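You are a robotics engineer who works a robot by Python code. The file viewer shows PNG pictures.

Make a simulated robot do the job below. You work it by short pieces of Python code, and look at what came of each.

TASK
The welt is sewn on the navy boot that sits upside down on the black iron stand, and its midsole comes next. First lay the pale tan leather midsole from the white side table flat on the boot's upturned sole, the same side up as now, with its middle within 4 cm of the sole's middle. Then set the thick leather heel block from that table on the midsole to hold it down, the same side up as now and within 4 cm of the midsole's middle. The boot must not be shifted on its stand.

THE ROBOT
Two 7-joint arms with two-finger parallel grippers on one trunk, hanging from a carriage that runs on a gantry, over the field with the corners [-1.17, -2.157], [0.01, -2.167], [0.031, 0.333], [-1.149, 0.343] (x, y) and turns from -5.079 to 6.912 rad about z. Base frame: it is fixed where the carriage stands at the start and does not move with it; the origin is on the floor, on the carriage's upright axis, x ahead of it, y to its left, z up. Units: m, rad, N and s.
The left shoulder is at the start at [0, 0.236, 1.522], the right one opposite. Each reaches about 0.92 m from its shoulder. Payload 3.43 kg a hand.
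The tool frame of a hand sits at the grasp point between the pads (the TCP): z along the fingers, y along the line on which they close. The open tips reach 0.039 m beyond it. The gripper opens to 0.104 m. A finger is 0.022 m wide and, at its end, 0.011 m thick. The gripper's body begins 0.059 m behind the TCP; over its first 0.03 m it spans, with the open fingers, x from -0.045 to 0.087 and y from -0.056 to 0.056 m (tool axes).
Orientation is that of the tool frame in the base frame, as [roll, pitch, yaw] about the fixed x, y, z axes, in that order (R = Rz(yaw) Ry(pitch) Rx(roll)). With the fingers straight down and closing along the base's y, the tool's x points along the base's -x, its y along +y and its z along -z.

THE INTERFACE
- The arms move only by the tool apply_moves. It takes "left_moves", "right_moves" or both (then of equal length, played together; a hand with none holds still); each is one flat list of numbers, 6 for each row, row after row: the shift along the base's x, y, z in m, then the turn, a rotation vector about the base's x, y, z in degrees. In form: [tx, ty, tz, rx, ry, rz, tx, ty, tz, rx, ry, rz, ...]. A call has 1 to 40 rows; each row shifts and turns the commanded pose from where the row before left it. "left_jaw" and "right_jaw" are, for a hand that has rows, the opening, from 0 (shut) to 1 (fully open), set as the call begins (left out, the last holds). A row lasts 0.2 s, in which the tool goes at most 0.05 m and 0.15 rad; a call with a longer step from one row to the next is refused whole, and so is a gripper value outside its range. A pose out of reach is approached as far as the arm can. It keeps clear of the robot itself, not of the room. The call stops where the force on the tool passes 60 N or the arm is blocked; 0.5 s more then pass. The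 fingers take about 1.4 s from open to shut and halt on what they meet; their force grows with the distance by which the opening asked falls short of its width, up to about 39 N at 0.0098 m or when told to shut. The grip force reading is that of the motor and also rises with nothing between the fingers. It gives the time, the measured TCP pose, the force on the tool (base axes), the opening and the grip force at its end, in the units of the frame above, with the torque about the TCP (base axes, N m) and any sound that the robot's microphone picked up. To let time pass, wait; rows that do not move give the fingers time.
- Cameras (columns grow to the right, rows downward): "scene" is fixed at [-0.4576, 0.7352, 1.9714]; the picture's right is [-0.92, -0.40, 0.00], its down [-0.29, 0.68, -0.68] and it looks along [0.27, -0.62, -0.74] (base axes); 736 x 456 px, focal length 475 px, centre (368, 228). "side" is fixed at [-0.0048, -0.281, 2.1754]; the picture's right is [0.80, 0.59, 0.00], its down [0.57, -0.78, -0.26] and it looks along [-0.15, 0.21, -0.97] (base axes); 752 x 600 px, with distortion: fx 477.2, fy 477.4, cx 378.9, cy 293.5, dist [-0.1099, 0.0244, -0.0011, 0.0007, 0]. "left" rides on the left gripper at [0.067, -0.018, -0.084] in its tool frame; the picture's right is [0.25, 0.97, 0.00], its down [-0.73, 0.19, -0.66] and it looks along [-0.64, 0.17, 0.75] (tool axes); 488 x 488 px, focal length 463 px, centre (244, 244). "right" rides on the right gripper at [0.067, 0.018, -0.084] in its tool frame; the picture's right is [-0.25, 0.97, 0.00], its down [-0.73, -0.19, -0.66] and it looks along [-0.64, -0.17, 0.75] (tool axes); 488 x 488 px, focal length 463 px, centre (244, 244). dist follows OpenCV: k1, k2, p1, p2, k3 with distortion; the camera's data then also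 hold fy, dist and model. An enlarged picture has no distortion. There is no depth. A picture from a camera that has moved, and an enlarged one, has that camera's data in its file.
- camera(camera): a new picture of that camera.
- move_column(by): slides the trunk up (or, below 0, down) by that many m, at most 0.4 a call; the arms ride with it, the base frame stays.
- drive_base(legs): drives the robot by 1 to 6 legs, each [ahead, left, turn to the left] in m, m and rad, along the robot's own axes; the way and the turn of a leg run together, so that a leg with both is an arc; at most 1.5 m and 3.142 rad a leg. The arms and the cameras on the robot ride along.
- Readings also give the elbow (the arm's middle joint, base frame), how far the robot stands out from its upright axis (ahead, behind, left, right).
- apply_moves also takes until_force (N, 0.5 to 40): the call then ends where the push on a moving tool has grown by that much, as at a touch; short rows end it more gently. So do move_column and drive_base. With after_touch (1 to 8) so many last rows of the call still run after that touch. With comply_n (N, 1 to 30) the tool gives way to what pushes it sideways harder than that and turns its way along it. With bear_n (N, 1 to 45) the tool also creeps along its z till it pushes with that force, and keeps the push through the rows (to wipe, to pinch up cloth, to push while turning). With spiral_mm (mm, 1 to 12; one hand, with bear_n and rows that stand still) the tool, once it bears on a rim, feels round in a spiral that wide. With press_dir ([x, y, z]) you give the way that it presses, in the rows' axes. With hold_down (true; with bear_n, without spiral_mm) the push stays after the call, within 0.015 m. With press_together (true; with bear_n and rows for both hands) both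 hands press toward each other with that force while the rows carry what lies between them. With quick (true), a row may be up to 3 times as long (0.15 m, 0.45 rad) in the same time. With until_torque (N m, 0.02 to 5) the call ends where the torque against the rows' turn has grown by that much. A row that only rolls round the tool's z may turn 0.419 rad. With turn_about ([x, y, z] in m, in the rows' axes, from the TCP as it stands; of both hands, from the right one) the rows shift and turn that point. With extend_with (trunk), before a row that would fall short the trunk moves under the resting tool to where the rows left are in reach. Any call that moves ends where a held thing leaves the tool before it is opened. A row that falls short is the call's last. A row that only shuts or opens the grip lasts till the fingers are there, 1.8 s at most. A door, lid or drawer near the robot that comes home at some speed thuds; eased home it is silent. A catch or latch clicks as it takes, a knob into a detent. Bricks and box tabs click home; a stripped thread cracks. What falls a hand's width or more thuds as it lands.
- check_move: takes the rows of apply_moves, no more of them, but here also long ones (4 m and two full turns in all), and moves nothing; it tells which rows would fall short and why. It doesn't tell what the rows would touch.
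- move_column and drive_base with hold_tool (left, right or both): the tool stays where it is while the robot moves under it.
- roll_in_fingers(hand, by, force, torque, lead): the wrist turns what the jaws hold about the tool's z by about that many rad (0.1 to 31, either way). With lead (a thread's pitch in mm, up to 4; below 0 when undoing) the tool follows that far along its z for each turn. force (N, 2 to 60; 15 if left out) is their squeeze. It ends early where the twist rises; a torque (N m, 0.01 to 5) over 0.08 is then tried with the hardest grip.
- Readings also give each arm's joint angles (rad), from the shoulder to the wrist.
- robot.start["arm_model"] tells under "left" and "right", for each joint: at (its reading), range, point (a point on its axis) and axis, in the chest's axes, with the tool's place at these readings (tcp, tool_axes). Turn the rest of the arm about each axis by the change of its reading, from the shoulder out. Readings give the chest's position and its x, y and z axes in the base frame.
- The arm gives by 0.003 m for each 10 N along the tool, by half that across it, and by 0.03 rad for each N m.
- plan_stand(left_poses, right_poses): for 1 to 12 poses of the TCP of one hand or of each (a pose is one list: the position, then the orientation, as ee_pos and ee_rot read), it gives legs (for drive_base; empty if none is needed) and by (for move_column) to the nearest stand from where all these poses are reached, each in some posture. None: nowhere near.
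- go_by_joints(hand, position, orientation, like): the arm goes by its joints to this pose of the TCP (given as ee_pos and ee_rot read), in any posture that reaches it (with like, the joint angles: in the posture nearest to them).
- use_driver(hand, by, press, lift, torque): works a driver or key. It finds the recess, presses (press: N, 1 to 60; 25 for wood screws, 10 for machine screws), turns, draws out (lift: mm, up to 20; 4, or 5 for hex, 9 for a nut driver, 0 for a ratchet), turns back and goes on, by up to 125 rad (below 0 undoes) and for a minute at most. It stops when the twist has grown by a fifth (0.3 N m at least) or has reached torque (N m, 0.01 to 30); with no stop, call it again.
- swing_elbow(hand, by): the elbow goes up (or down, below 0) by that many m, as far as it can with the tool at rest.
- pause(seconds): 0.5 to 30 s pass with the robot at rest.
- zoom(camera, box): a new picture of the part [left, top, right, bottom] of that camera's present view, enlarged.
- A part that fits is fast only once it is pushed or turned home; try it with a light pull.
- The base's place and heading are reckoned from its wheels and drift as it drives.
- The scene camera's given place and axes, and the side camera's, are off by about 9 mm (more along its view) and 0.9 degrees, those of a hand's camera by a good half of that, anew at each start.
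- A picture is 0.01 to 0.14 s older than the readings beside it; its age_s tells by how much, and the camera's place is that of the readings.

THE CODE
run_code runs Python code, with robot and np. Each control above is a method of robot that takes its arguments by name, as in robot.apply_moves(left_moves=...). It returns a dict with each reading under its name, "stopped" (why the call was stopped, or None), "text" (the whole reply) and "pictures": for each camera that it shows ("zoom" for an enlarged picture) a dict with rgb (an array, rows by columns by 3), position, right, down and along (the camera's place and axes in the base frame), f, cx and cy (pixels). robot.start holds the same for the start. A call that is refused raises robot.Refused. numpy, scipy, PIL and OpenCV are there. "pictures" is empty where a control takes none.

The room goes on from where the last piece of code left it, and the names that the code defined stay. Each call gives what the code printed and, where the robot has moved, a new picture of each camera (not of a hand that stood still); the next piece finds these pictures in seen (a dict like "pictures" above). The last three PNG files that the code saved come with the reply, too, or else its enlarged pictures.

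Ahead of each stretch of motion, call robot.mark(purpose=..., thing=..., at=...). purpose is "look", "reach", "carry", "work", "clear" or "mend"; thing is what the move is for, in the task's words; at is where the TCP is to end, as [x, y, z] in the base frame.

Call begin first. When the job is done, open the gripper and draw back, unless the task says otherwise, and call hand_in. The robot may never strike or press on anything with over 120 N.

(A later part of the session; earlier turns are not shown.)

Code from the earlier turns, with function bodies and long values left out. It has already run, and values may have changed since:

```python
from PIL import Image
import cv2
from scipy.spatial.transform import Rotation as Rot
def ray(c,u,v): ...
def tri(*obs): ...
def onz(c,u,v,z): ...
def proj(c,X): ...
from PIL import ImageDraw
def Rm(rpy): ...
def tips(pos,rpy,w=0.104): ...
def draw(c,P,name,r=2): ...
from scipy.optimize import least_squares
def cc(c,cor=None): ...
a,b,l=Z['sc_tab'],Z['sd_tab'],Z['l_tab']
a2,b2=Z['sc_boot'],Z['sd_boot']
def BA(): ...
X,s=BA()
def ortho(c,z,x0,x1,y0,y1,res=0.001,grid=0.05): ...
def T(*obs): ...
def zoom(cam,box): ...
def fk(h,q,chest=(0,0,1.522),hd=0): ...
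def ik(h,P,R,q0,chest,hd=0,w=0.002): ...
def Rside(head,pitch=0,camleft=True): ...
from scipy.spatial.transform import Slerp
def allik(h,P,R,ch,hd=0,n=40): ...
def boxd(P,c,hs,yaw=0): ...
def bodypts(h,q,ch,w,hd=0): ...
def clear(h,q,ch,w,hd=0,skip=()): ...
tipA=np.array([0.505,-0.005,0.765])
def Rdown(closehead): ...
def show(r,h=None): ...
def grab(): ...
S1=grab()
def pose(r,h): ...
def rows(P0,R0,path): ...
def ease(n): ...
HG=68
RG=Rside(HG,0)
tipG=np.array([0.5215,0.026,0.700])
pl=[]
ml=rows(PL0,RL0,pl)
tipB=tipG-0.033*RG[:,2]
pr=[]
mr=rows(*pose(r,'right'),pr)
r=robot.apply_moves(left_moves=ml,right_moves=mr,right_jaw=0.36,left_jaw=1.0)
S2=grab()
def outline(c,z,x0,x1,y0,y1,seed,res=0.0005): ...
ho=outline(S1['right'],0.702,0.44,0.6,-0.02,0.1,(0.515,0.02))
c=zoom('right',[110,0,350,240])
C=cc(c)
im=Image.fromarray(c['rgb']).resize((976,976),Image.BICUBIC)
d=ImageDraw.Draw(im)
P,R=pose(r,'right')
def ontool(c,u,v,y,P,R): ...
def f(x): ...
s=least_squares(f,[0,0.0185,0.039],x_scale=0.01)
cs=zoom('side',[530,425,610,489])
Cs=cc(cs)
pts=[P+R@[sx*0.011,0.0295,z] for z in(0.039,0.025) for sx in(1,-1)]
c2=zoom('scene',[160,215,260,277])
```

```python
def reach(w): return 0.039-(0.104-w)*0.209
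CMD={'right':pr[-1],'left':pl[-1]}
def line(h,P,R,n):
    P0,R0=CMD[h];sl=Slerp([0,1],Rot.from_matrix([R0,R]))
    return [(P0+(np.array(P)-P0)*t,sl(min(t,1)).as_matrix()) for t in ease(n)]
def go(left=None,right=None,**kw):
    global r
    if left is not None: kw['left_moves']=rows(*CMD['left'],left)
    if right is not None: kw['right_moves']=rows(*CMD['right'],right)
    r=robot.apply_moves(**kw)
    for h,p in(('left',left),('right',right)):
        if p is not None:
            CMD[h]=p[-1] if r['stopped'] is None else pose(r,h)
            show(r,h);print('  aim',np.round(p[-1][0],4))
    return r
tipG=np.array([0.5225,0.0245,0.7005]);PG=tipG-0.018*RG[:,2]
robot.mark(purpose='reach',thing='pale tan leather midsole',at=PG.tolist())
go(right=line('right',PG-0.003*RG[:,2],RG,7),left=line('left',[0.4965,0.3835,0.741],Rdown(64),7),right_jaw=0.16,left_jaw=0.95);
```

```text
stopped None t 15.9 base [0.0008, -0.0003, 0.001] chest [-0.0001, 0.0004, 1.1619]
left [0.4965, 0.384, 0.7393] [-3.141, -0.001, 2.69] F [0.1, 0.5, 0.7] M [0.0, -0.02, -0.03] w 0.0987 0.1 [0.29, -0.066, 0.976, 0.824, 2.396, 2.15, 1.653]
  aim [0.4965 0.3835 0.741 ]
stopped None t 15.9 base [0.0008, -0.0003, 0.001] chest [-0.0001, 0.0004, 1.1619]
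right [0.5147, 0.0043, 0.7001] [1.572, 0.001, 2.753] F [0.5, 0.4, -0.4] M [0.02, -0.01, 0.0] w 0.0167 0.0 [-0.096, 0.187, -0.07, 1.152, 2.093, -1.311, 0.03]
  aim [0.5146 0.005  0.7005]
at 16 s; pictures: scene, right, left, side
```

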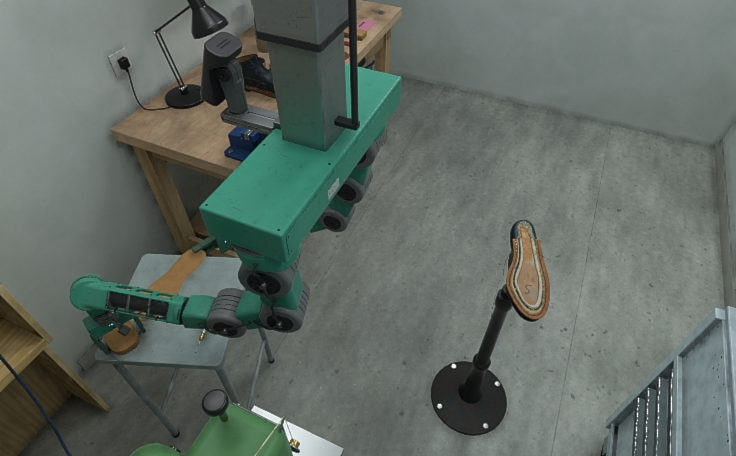

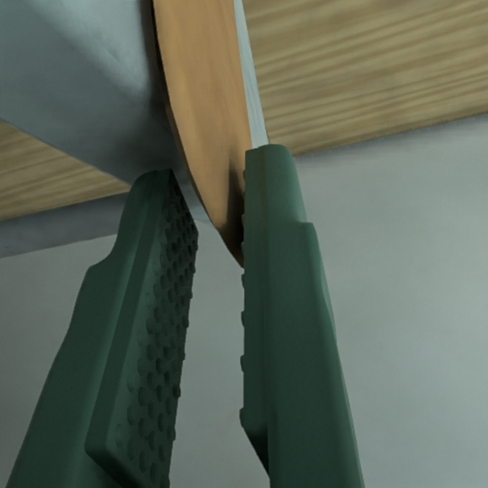

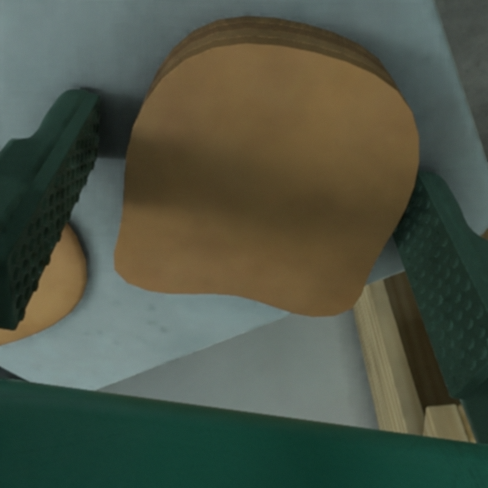

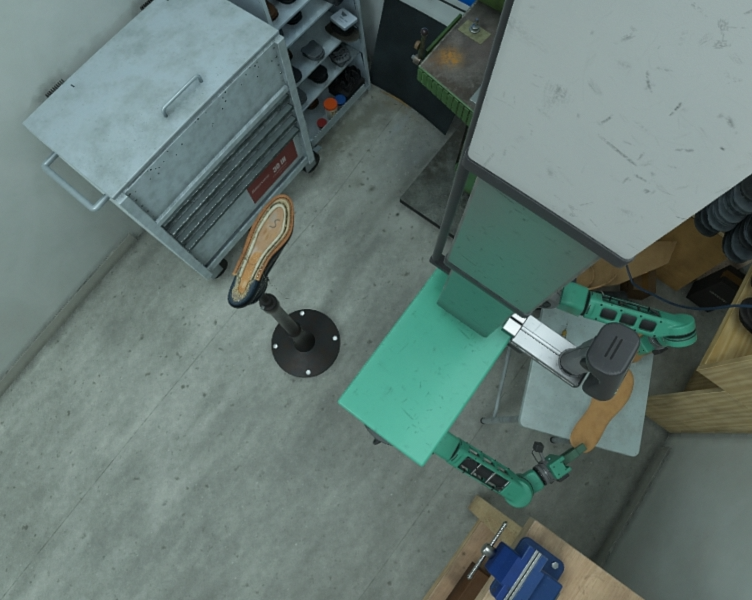

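```python
S3=grab();P,R=pose(r,'right')
print(ontool(S3['right'],172,168,-0.0083,P,R),ontool(S3['right'],199,234,-0.0083,P,R),reach(0.0167))
cs=zoom('side',[530,415,610,479]);c2=zoom('scene',[160,215,260,277])
Image.fromarray(np.hstack([ortho(c,0.702,0.44,0.60,-0.06,0.08,0.0003,0.01) for c in(cs,c2)])).save('a.png')
print([ (P+R@[sx*0.011,0,reach(0.0167)]).round(4) for sx in(1,-1)])
Image.fromarray(zoom('right',[100,100,300,300])['rgb']).save('b.png')
```

```text
[ 0.016  -0.0083  0.0133] [-0.0031 -0.0083  0.0128] 0.020754300000000003
[array([0.5124, 0.0277, 0.7001]), array([0.5327, 0.0193, 0.7001])]
at 16 s; pictures: a.png, b.png
```

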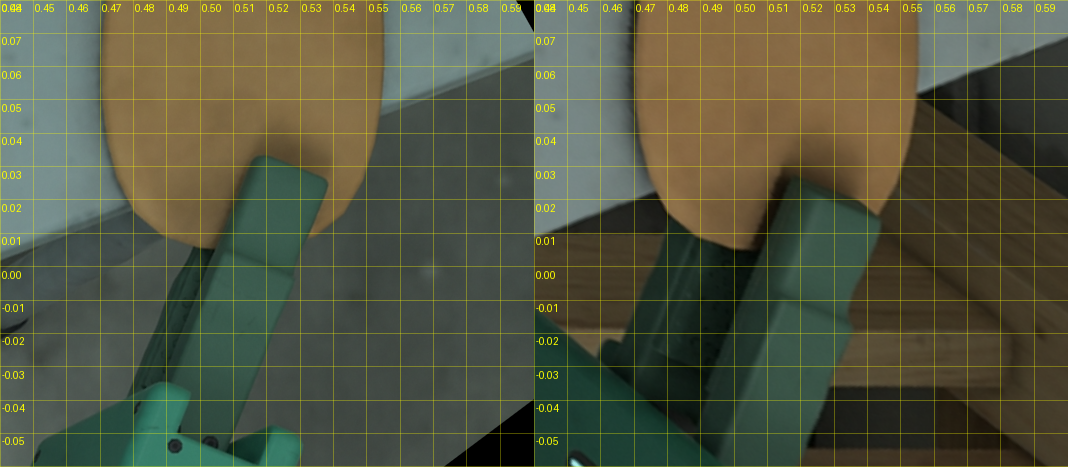

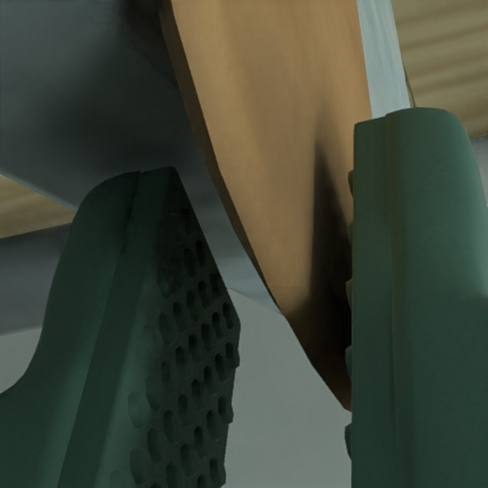

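```python
P0=CMD['right'][0]
path=[(P0+(PG+[0,0,-0.0005]-P0)*t,RG) for t in(0,0.2,0.6,1,1,1)]
go(right=path,left=[CMD['left']]*6,right_jaw=0.0,left_jaw=0.70);
```

```text
stopped None t 18.0 base [0.0008, -0.0003, 0.001] chest [0.0002, 0.0002, 1.162]
left [0.4969, 0.3822, 0.7397] [-3.141, -0.001, 2.69] F [0.2, -0.9, 1.3] M [0.03, -0.02, 0.01] w 0.0825 32.2 [0.29, -0.063, 0.974, 0.822, 2.396, 2.149, 1.655]
  aim [0.4965 0.3835 0.741 ]
stopped None t 18.0 base [0.0008, -0.0003, 0.001] chest [0.0002, 0.0002, 1.162]
right [0.5164, 0.0051, 0.7023] [1.567, 0.0, 2.758] F [-3.1, -1.7, 8.9] M [0.04, 0.12, 0.1] w 0.0052 36.3 [-0.099, 0.195, -0.068, 1.147, 2.096, -1.311, 0.031]
  aim [0.5158 0.0078 0.7   ]
at 18 s; pictures: scene, right, left, side
```

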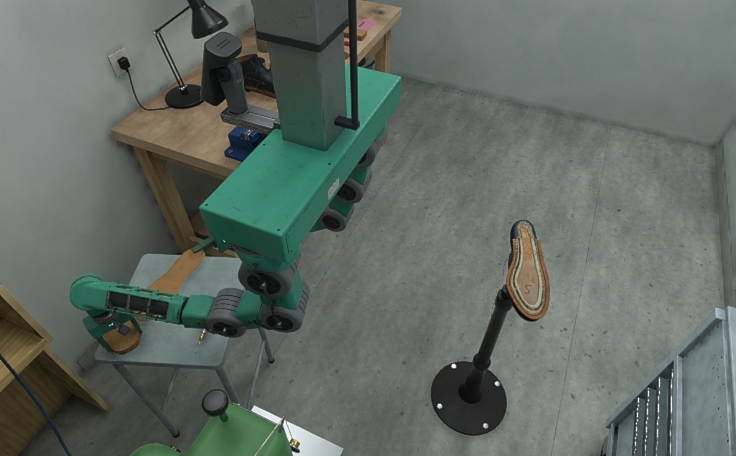

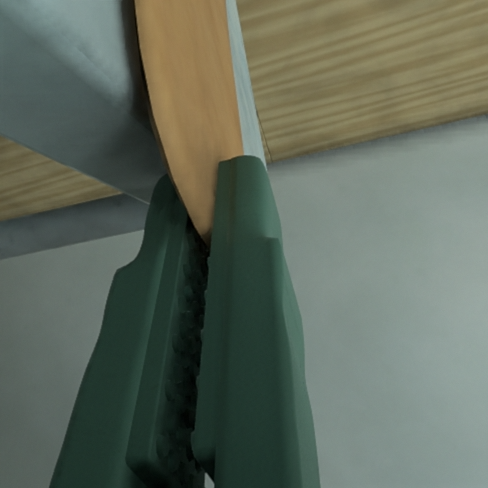

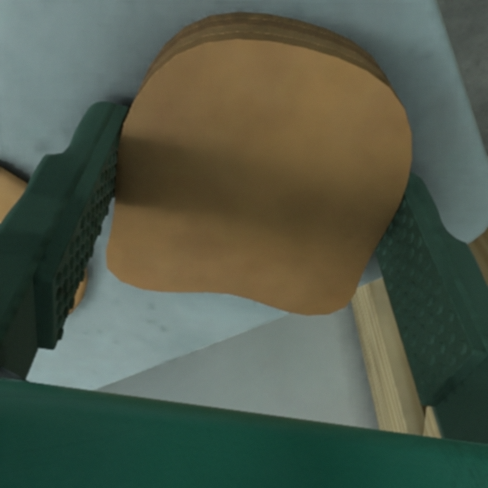

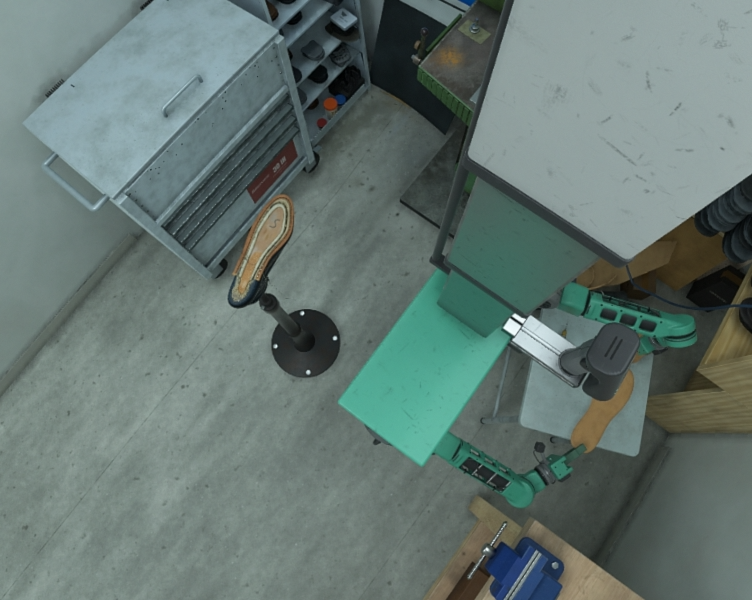

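```python
GR=pose(r,'right');GL=pose(r,'left');S4=grab()
robot.mark(purpose='carry',thing='pale tan leather midsole',at=[-0.485,-0.27,1.03])
Pr=CMD['right'][0];Pl=CMD['left'][0]
pr=[(Pr+[-0.04*t**3,0.015*t**3,0.07*t],RG) for t in ease(8)]
pl=[(Pl+[-0.04*t**3,0.02*t**2,0.12*t],Rdown(64)) for t in ease(8)]
go(right=pr,left=pl)
q=np.array(r['right_joint angles']);chn=np.array(r['chest position'])
print([clear('right',q,chn+[0,0,d],0.005,skip=[('fing','mid')])[0] for d in np.linspace(0,0.4,9)])
```

```text
stopped None t 20.1 base [0.0008, -0.0003, 0.001] chest [-0.0, 0.0003, 1.1619]
left [0.4559, 0.403, 0.8611] [-3.141, -0.001, 2.69] F [0.7, 0.2, -0.7] M [0.01, -0.02, -0.02] w 0.0825 32.6 [0.351, -0.239, 1.353, 0.846, 2.105, 2.567, 1.304]
  aim [0.4565 0.4035 0.861 ]
stopped None t 20.1 base [0.0008, -0.0003, 0.001] chest [-0.0, 0.0003, 1.1619]
right [0.4741, 0.0219, 0.7704] [1.572, 0.004, 2.753] F [0.4, 0.6, -0.9] M [-0.18, 0.04, 0.01] w 0.0052 37.5 [-0.15, -0.058, 0.044, 1.503, 1.955, -1.216, 0.236]
  aim [0.4758 0.0228 0.77  ]
[(('body', 'table'), 0.01), (('wrist', 'bench'), 0.024), (('wrist', 'bench'), 0.024), (('wrist', 'bench'), 0.029), (('fore', 'vice'), 0.048), (('fore', 'vice'), 0.048), (('fore', 'vice'), 0.051), (('wrist', 'vice'), 0.068), (('wrist', 'vice'), 0.098)]
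at 20 s; pictures: scene, right, left, side
```

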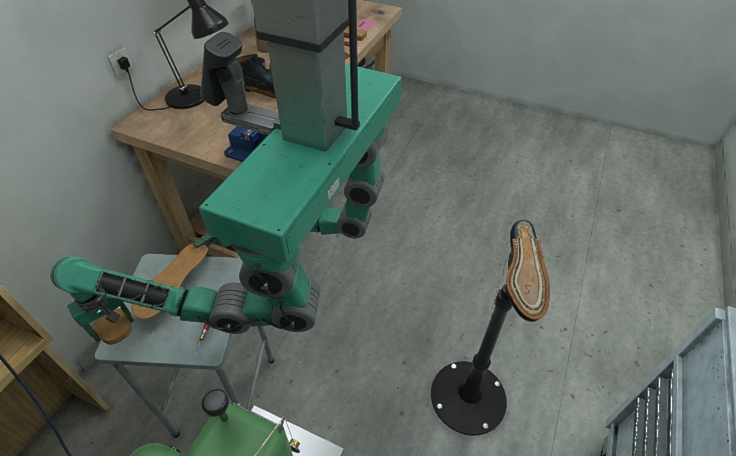

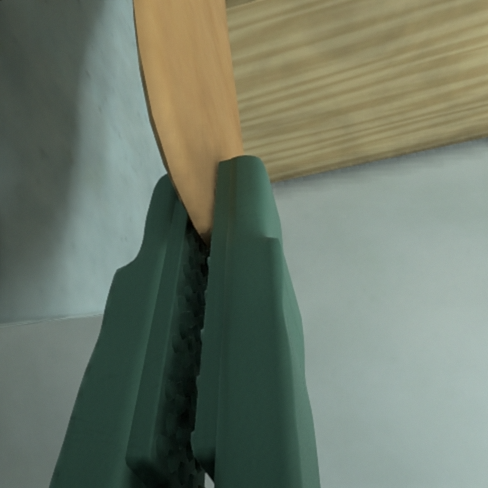

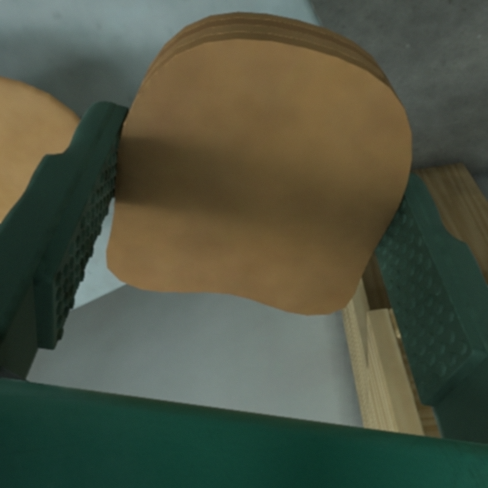

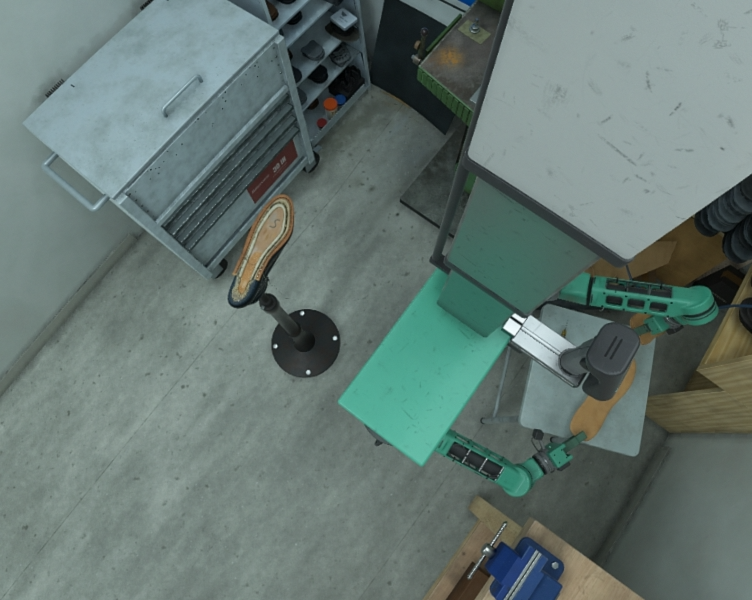

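```python
S5=grab();c2=zoom('scene',[100,230,260,330]);cs=zoom('side',[540,300,690,450])
Image.fromarray(c2['rgb']).save('a.png')
Image.fromarray(np.vstack([np.hstack([ortho(c,z,0.38,0.58,0.2,0.38,0.0006,0.02) for c in(c2,cs,S5['left'])]) for z in(0.73,0.75)])).save('b.png')
```

```text
at 20 s; pictures: a.png, b.png
```

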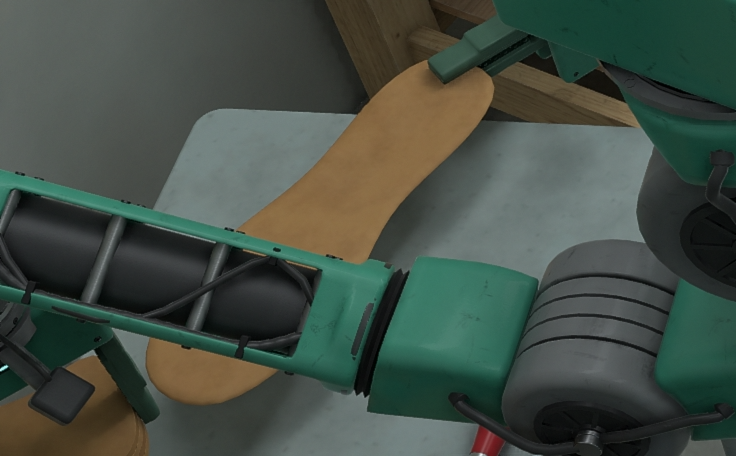

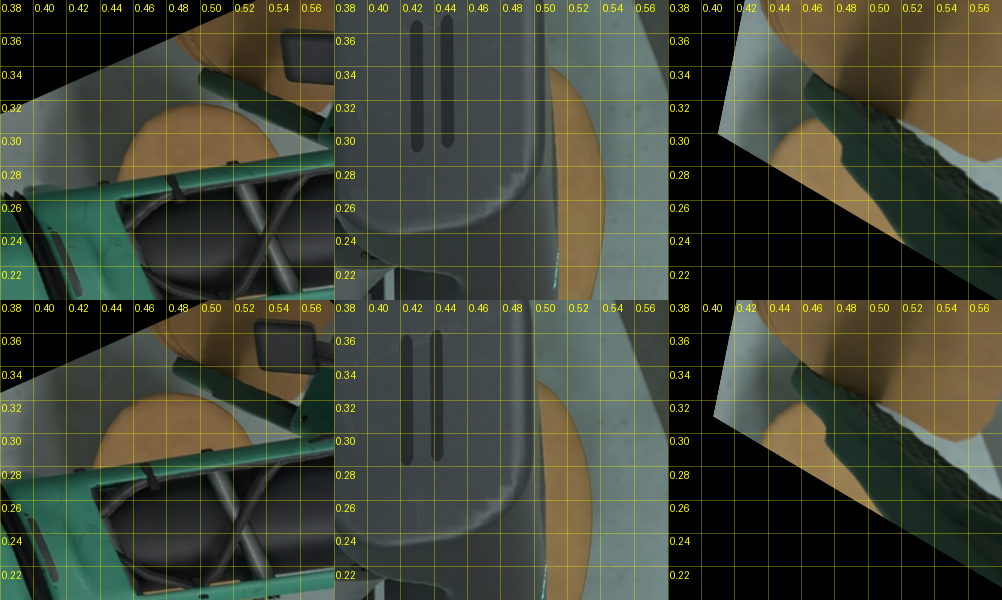

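```python
th=np.radians(13);D=np.array([-0.937,-0.405])
V=np.array([[np.sin(th)/th,-(1-np.cos(th))/th],[(1-np.cos(th))/th,np.sin(th)/th]]);leg=np.linalg.solve(V,D);print(leg)
robot.mark(purpose='carry',thing='pale tan leather midsole',at=[-0.484,-0.27,1.03])
r=robot.move_column(by=0.325);show(r)
if r['stopped'] is None and r['right_grip_width']>0.003:
    r=robot.drive_base(legs=[[float(leg[0]),float(leg[1]),float(th)]]);show(r)
```

```text
[-0.97892258 -0.29696177]
stopped None t 24.6 base [0.0008, -0.0003, 0.001] chest [-0.001, 0.0001, 1.4869]
left [0.4564, 0.4015, 1.1845] [-3.141, -0.001, 2.69] F [0.2, 0.0, -0.8] M [-0.01, 0.03, -0.04] w 0.0825 32.9 [0.349, -0.244, 1.365, 0.836, 2.112, 2.559, 1.311]
right [0.4746, 0.0225, 1.093] [1.572, 0.004, 2.753] F [-0.1, 0.3, -1.6] M [-0.16, -0.01, -0.02] w 0.0052 37.3 [-0.15, -0.059, 0.045, 1.501, 1.957, -1.216, 0.234]
stopped None t 30.1 base [-0.9584, -0.4097, 0.234] chest [-0.9551, -0.4135, 1.4865]
left [-0.6049, 0.0826, 1.1851] [-3.138, 0.001, 2.923] F [0.8, 0.9, -1.0] M [0.01, 0.04, -0.02] w 0.0825 32.1 [0.349, -0.244, 1.368, 0.833, 2.108, 2.562, 1.307]
right [-0.4986, -0.2806, 1.0949] [1.571, 0.005, 2.988] F [-0.6, 0.5, -0.9] M [-0.19, 0.0, -0.01] w 0.0052 36.7 [-0.15, -0.059, 0.047, 1.503, 1.953, -1.216, 0.237]
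at 30 s; pictures: scene, right, left, side
```

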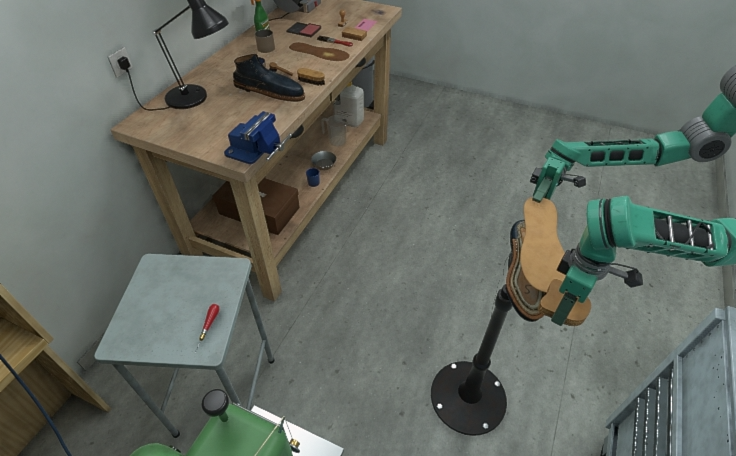

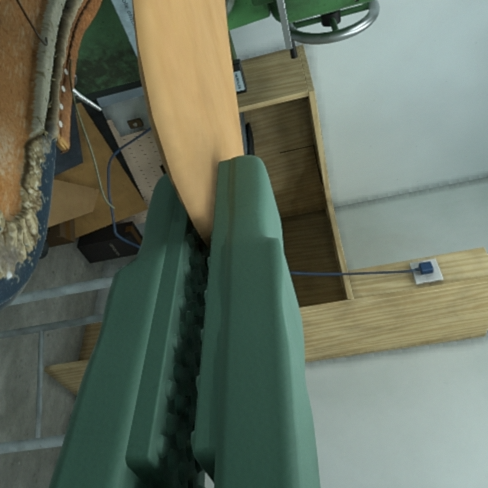

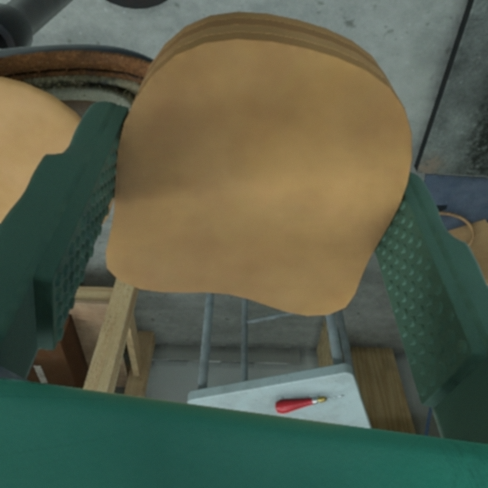

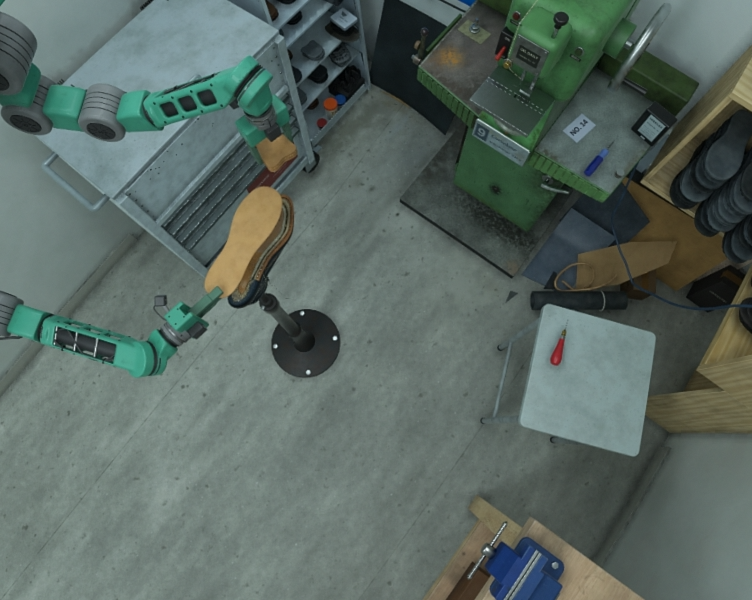

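```python
S6=grab();CMD={h:pose(r,h) for h in('left','right')}
P,R=pose(r,'right')
c2=zoom('scene',[490,165,613,241]);cs=zoom('side',[165,225,290,325]);cr=zoom('right',[0,40,280,320])
pts=[P+R@[sx*0.011,y,0.0184] for y in(0.0026,0.0136) for sx in(1,-1)]
draw(cc(c2),pts,'a.png',1.5);draw(cc(cs),pts,'b.png',1.5)
BP=X[[6,10,11]].tolist()+[onz(cc(b2),272,502,1.015),onz(cc(b2),247,533,1.015),onz(cc(b2),260,532,1.015)]
c=dict(cc(cr));c['rgb']=np.array(Image.fromarray(cr['rgb']).resize((976,976),Image.BICUBIC));c['f']*=2;c['cx']*=2;c['cy']*=2
draw(c,BP,'c.png',3);print(np.round(BP,4))
```

```text
[[-0.4678 -0.1833  1.016 ]
 [-0.4789 -0.178   1.0163]
 [-0.4862 -0.1492  1.0176]
 [-0.4832 -0.2392  1.015 ]
 [-0.4826 -0.261   1.015 ]
 [-0.4772 -0.2562  1.015 ]]
at 30 s; pictures: a.png, b.png, c.png
```

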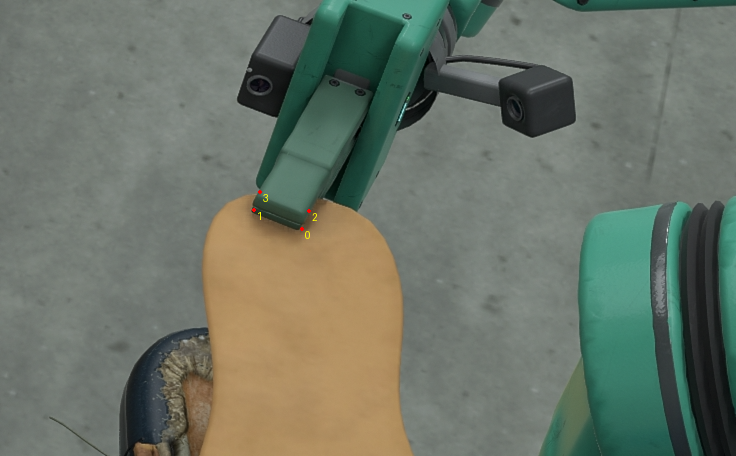

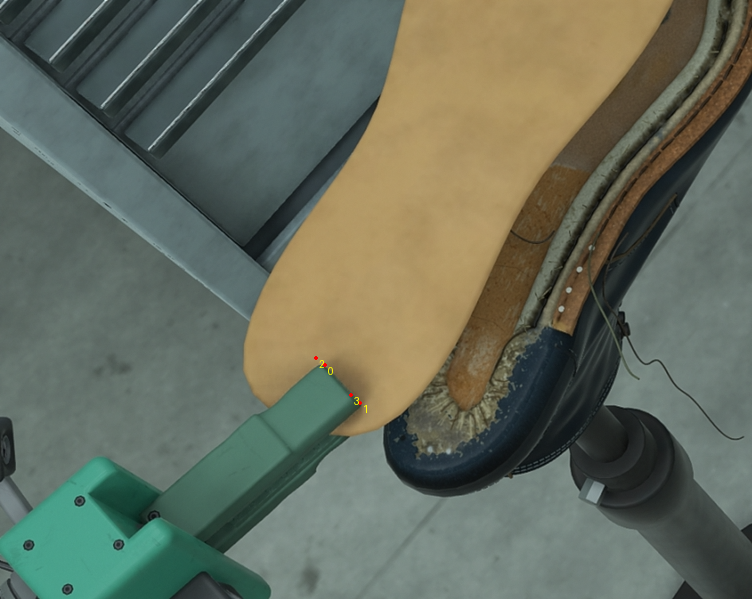

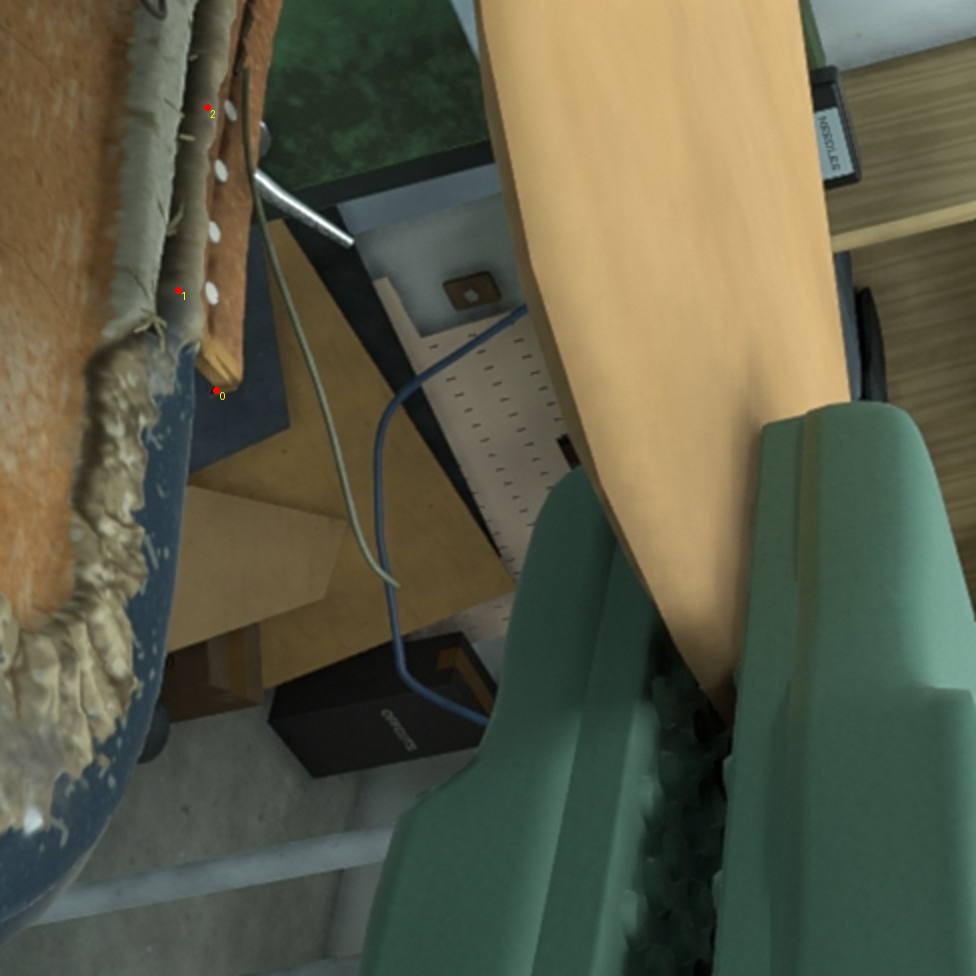

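```python
cs=zoom('side',[170,175,330,303])
mo=outline(cs,1.095,-0.66,-0.42,-0.32,0.08,(-0.535,-0.12))
im=ortho(cs,1.095,-0.66,-0.38,-0.33,0.1,0.0007,0.02)
M0=outline(a,0.705,0.44,0.60,-0.02,0.32,(0.513,0.16))
im0=ortho(a,0.705,0.44,0.60,-0.02,0.33,0.0005,0).astype(int)
m=((im0[...,0]-im0[...,2]>55)&(im0[...,0]>115)).astype(np.uint8);m=cv2.morphologyEx(m,cv2.MORPH_OPEN,np.ones((9,9),np.uint8))
n,lab=cv2.connectedComponents(m);k=lab[340,146];mm=(lab==k).astype(np.uint8)
ct=max(cv2.findContours(mm,cv2.RETR_EXTERNAL,cv2.CHAIN_APPROX_NONE)[0],key=len)[:,0]
M0=np.stack([0.44+ct[:,0]*0.0005,0.33-ct[:,1]*0.0005,np.full(len(ct),0.705)],1)
yy,xx=np.nonzero(mm);print('bbox',M0.min(0),M0.max(0),'centroid',0.44+xx.mean()*0.0005,0.33-yy.mean()*0.0005)
MT=(M0-GR[0])@GR[1]
def over(im,P,x0,y1,res,col='red'):
    im=Image.fromarray(im);d=ImageDraw.Draw(im)
    for p in P[::8]:
        u,v=(p[0]-x0)/res,(y1-p[1])/res;d.ellipse([u-1,v-1,u+1,v+1],fill=col)
    return np.array(im)
P,R=pose(r,'right');Mn=MT@R.T+P
sh=np.array([0.0145,0.010,0])
Image.fromarray(np.hstack([over(im,Mn,-0.66,0.1,0.0007),over(ortho(b2,1.016,-0.66,-0.38,-0.33,0.1,0.0007,0.02),Mn+sh,-0.66,0.1,0.0007)])).resize((1200,921),Image.BICUBIC).save('a.png')
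```

```text
bbox [0.457 0.007 0.705] [0.5645 0.312  0.705 ] centroid 0.5110468103262256 0.16706770700511997
at 30 s; pictures: a.png
```

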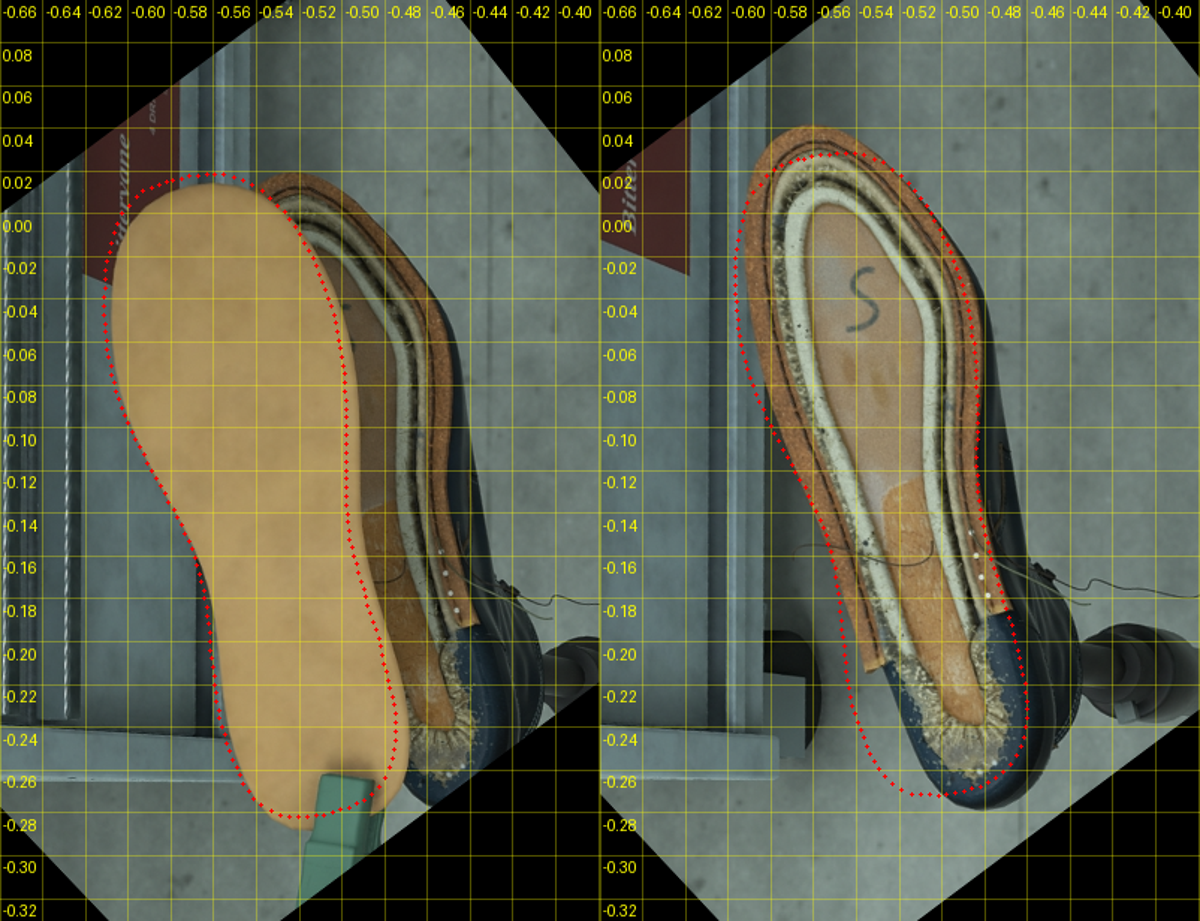

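```python
hb=np.radians(105);UB=np.array([np.cos(hb),np.sin(hb),0]);VB=np.array([-np.sin(hb),np.cos(hb),0])
RP0=Rside(82.7,0)
def Rp(deg): return Rot.from_rotvec(VB*np.radians(deg)).as_matrix()@RP0
print(Rp(3.5)[:,2])
PP=np.array([-0.4776,-0.2656,1.047])
robot.mark(purpose='carry',thing='pale tan leather midsole',at=PP.tolist())
P0,R0=CMD['right'];sl=Slerp([0,1],Rot.from_matrix([R0,Rp(3.5)]));path=[]
for t in ease(8):
    s=1-(1-t)**2;P=P0+(PP-P0)*s;P[2]=P0[2]+(PP[2]-P0[2])*t;path.append((P,sl(min(s,1)).as_matrix()))
go(right=path);
```

```text
[ 0.12751125  0.99022754 -0.0564827 ]
stopped None t 32.1 base [-0.9586, -0.4098, 0.234] chest [-0.9555, -0.4138, 1.4865]
right [-0.479, -0.2675, 1.0449] [1.624, 0.024, 3.011] F [1.2, 0.5, -2.4] M [-0.19, -0.05, -0.01] w 0.0052 37.0 [-0.159, 0.084, -0.002, 1.297, 1.96, -1.23, 0.124]
  aim [-0.4776 -0.2656  1.047 ]
at 32 s; pictures: scene, right, side
```

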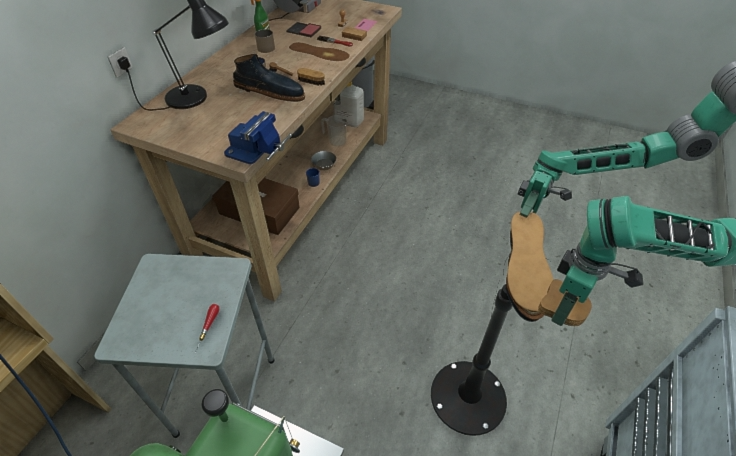

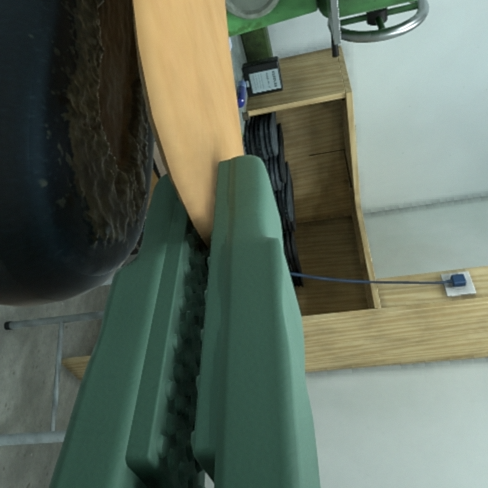

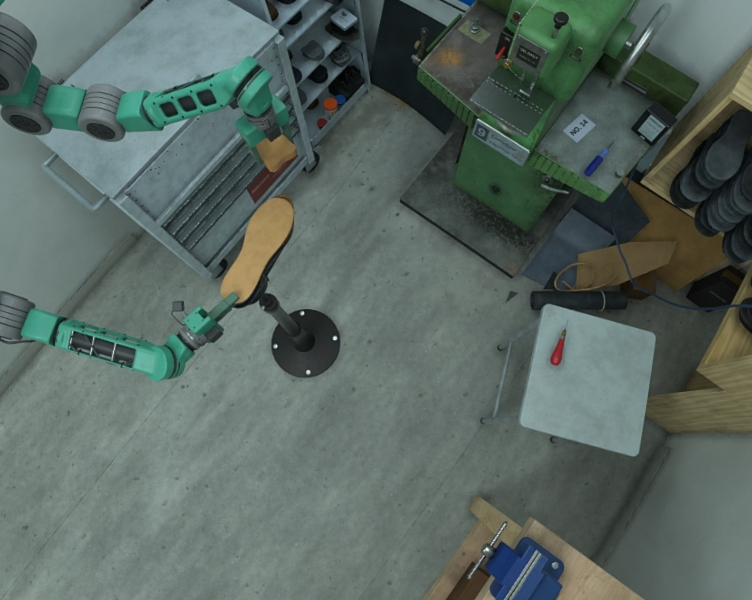

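```python
S7=grab()
cr2=zoom('right',[0,80,240,320])
def up(c,k=2,gam=1):
    c=dict(c);im=(255*(c['rgb']/255.)**gam).astype(np.uint8);h,w=im.shape[:2]
    c['rgb']=np.array(Image.fromarray(im).resize((w*k,h*k),Image.BICUBIC));c['f']*=k;c['cx']*=k;c['cy']*=k;return c
cru=up(cr);cr2u=up(cr2,2,0.5)
pts=[onz(cc(cru),u,v,z) for (u,v) in((33,819),(33,630)) for z in(1.012,1.016,1.020)]
draw(cc(cr2u),pts,'a.png',2);print(np.round(pts,4))
c2=zoom('scene',[480,265,580,327]);Image.fromarray(c2['rgb']).save('b.png')
cs=zoom('side',[185,185,345,315]);Image.fromarray(cs['rgb']).save('c.png')
```

```text
[[-0.4682 -0.248   1.012 ]
 [-0.4722 -0.2517  1.016 ]
 [-0.4762 -0.2554  1.02  ]
 [-0.4764 -0.2303  1.012 ]
 [-0.4801 -0.2347  1.016 ]
 [-0.4837 -0.2391  1.02  ]]
at 32 s; pictures: a.png, b.png, c.png
```

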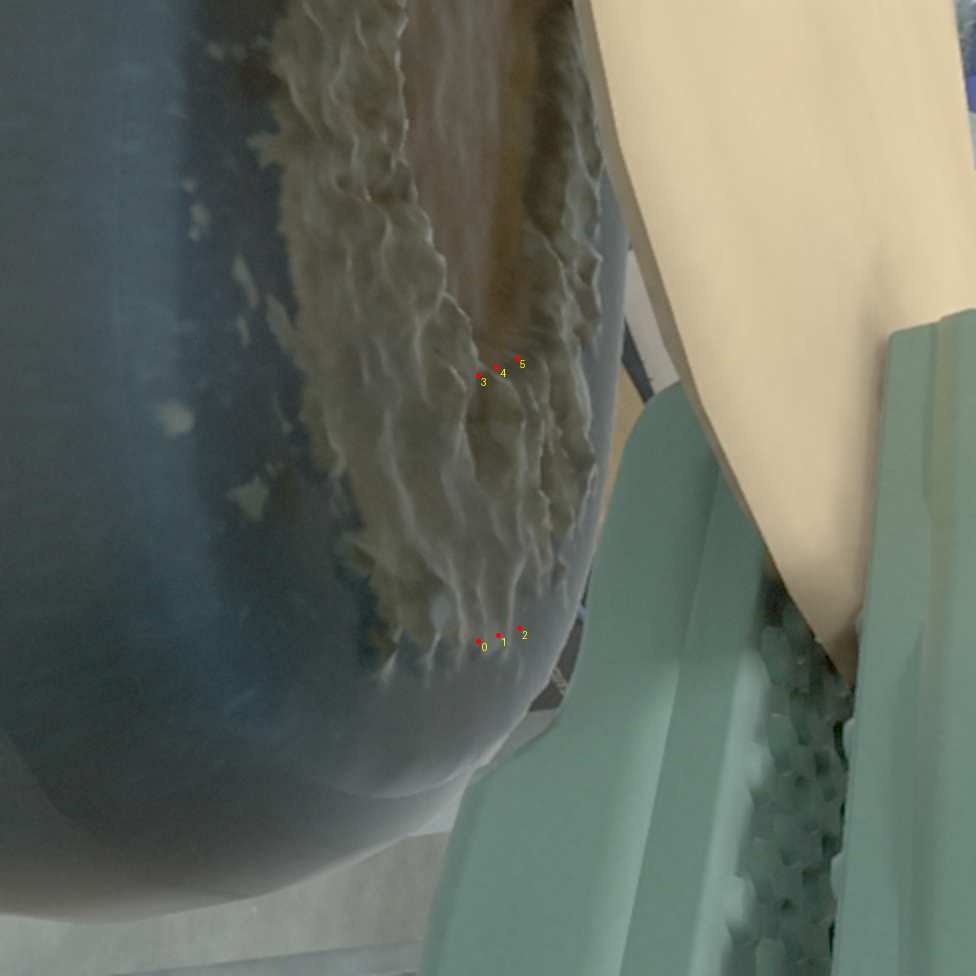

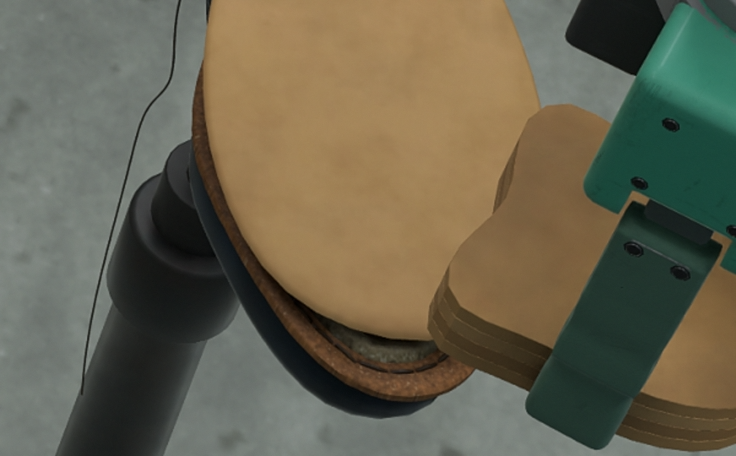

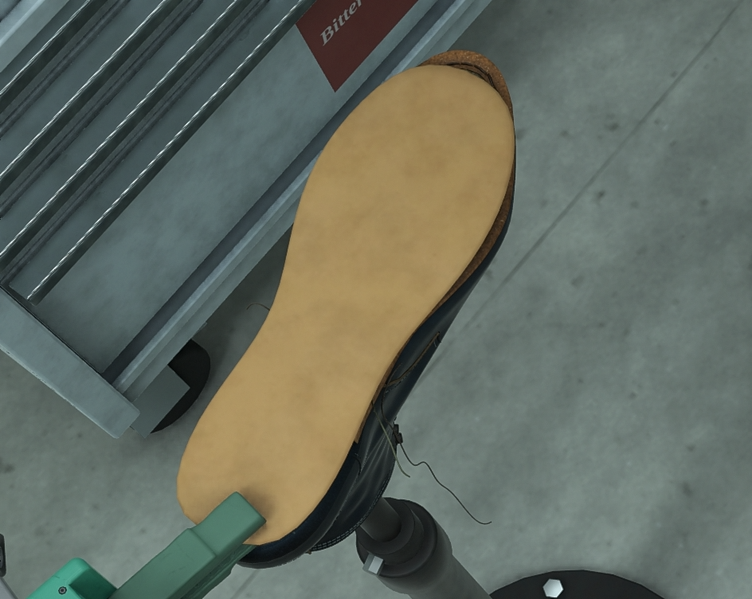

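```python
from scipy.spatial import cKDTree
def tanout(c,z,seed,thr,box=(-0.66,-0.40,-0.33,0.08),res=0.0005):
    x0,x1,y0,y1=box;im=ortho(c,z,*box,res,0).astype(int)
    m=((im[...,0]-im[...,2]>45)&(im[...,1]>thr)).astype(np.uint8);m=cv2.morphologyEx(m,cv2.MORPH_OPEN,np.ones((7,7),np.uint8))
    n,lab=cv2.connectedComponents(m);k=lab[int((y1-seed[1])/res),int((seed[0]-x0)/res)]
    ct=max(cv2.findContours((lab==k).astype(np.uint8),cv2.RETR_EXTERNAL,cv2.CHAIN_APPROX_NONE)[0],key=len)[:,0]
    return np.stack([x0+ct[:,0]*res,y1-ct[:,1]*res],1)
edge=[(206,130),(216,180),(238,228),(268,272),(305,304),(350,327),(400,340)]
for z in(1.018,1.022,1.026,1.03,1.034):
    o=tanout(cs,z,(-0.53,-0.08),100).astype(np.float32)
    print(z,[round(1000*cv2.pointPolygonTest(o,tuple(float(x) for x in onz(cc(c2),u,v,z)[:2]),True),1) for u,v in edge],(o@UB[:2]).max().round(4))
print('boot toe',onz(cc(b2),470,51,1.016)@UB,'heel',onz(cc(b2),245,566,1.005)@UB)
P,R=pose(r,'right');print('tcp u,v',P@UB,P@VB)
print(T((cru,33,819),(cr2u,440,610)),T((cru,33,630),(cr2u,500,355)),T((b2,247,533),(cr2u,440,610)),T((b2,272,502),(cr2u,500,355)))
print([ontool(cr2u,u,v,y,P,R) for u,v,y in((616,480,-0.0136),(565,705,-0.0136),(470,785,-0.0136))])
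def ontoolx(c,u,v,x,P,R):
    p,d=ray(cc(c),u,v);p=R.T@(p-P);d=R.T@d;return (p+d*(x-p[0])/d[0]).round(4)
print([ontoolx(cr2u,u,v,0.010,P,R) for u,v in((680,382),(645,405),(616,480),(565,705),(470,785),(425,950),(700,775))])
```

```text
1.018 [-1.8, -0.9, 1.1, 2.5, 4.5, 5.1, 5.2] 0.1722
1.022 [-1.5, -1.4, 0.2, 0.9, 1.0, 1.1, 1.2] 0.1707
1.026 [-1.1, -1.8, -1.1, -1.4, -1.8, -2.9, -3.2] 0.1692
1.03 [-1.3, -2.3, -2.4, -4.1, -5.5, -6.9, -7.5] 0.1677
1.034 [-1.1, -3.1, -4.0, -6.7, -8.8, -10.9, -11.7] 0.1662
boot toe 0.18597013342010732 heel -0.14350434562013348
tcp u,v -0.13441083592821831 0.5319125653573881
(array([-0.4646, -0.2427,  1.0069]), [0.0015, 0.0015]) (array([-0.4818, -0.2363,  1.0175]), [0.0003, 0.0003]) (array([-0.4819, -0.2602,  1.0185]), [0.0011, 0.0011]) (array([-0.4827, -0.2387,  1.0182]), [0.001, 0.001])
[array([ 0.0094, -0.0136,  0.0116]), array([ 0.0088, -0.0136, -0.0063]), array([ 0.0143, -0.0136, -0.0171])]
[array([ 0.01  , -0.0107,  0.0195]), array([ 0.01  , -0.0126,  0.0178]), array([ 0.01  , -0.0132,  0.0107]), array([ 0.01  , -0.0128, -0.0077]), array([ 0.01  , -0.0167, -0.0121]), array([ 0.01  , -0.0165, -0.0219]), array([ 0.01  , -0.0053, -0.0144])]
at 32 s; pictures: none, as the robot has not moved
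```

```python
P1=PP+0.004*UB+[0,0,0.0003]
robot.mark(purpose='carry',thing='pale tan leather midsole',at=P1.tolist())
go(right=[(PP+(P1-PP)*0.7,Rp(4.15))]+[(P1,Rp(4.4))]*3,right_jaw=0.23);
```

```text
stopped None t 32.9 base [-0.9586, -0.4098, 0.234] chest [-0.9555, -0.4137, 1.4865]
right [-0.4788, -0.2623, 1.047] [1.639, 0.033, 3.011] F [0.9, 0.0, -0.5] M [0.02, 0.05, -0.01] w 0.024 0.1 [-0.169, 0.084, 0.003, 1.302, 1.936, -1.213, 0.131]
  aim [-0.4786 -0.2617  1.0473]
at 33 s; pictures: scene, right, side
```

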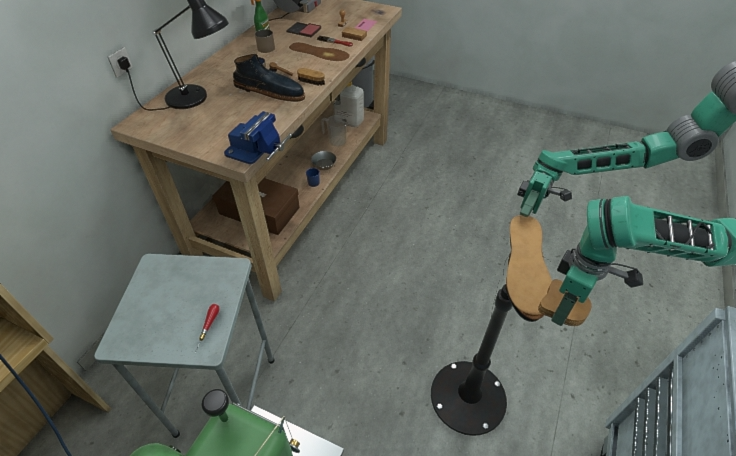

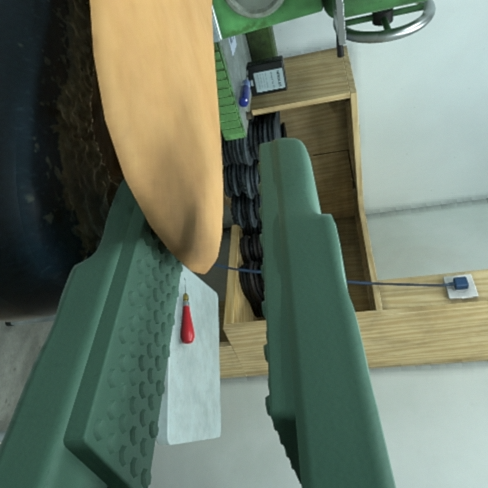

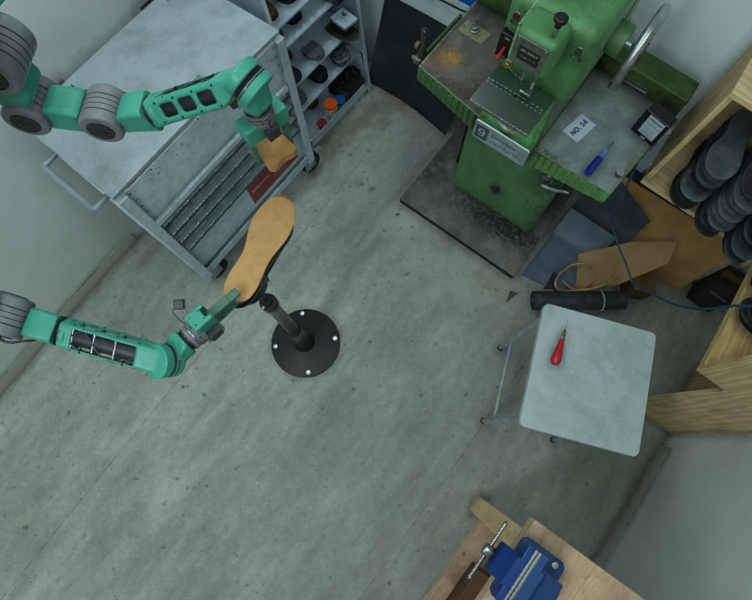

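```python
kt=np.array([0.011,-0.0226,0.020]);K0=P1+Rp(4.4)@kt;print(K0)
ang=[7,11,16,21,24,26,26,26,26,26,26,26];back=[0,0,0,0.001,0.003,0.007,0.012,0.017,0.022,0.028,0.035,0.042]
path=[]
for i,(g,bk) in enumerate(zip(ang,back)):
    K=K0-bk*UB;K[2]=K0[2]+(1.021-K0[2])*min(1,(i+1)/6);path.append((K-Rp(g)@kt,Rp(g)))
c=robot.check_move(right_moves=rows(*CMD['right'],path));print(c['text'])
if 'every row is in reach' in c['text']:
    robot.mark(purpose='clear',thing='pale tan leather midsole',at=path[-1][0].tolist())
    go(right=path)
```

```text
[-0.48653877 -0.24224003  1.02302676]
every row is in reach
stopped None t 35.7 base [-0.9586, -0.4098, 0.234] chest [-0.9554, -0.4138, 1.4865]
right [-0.4706, -0.2933, 1.0511] [1.99, 0.165, 3.047] F [-0.1, 0.0, 0.3] M [-0.01, 0.04, 0.01] w 0.024 0.1 [-0.141, -0.023, 0.124, 1.491, 1.443, -1.281, 0.436]
  aim [-0.4705 -0.2923  1.0513]
at 36 s; pictures: scene, right, side
```

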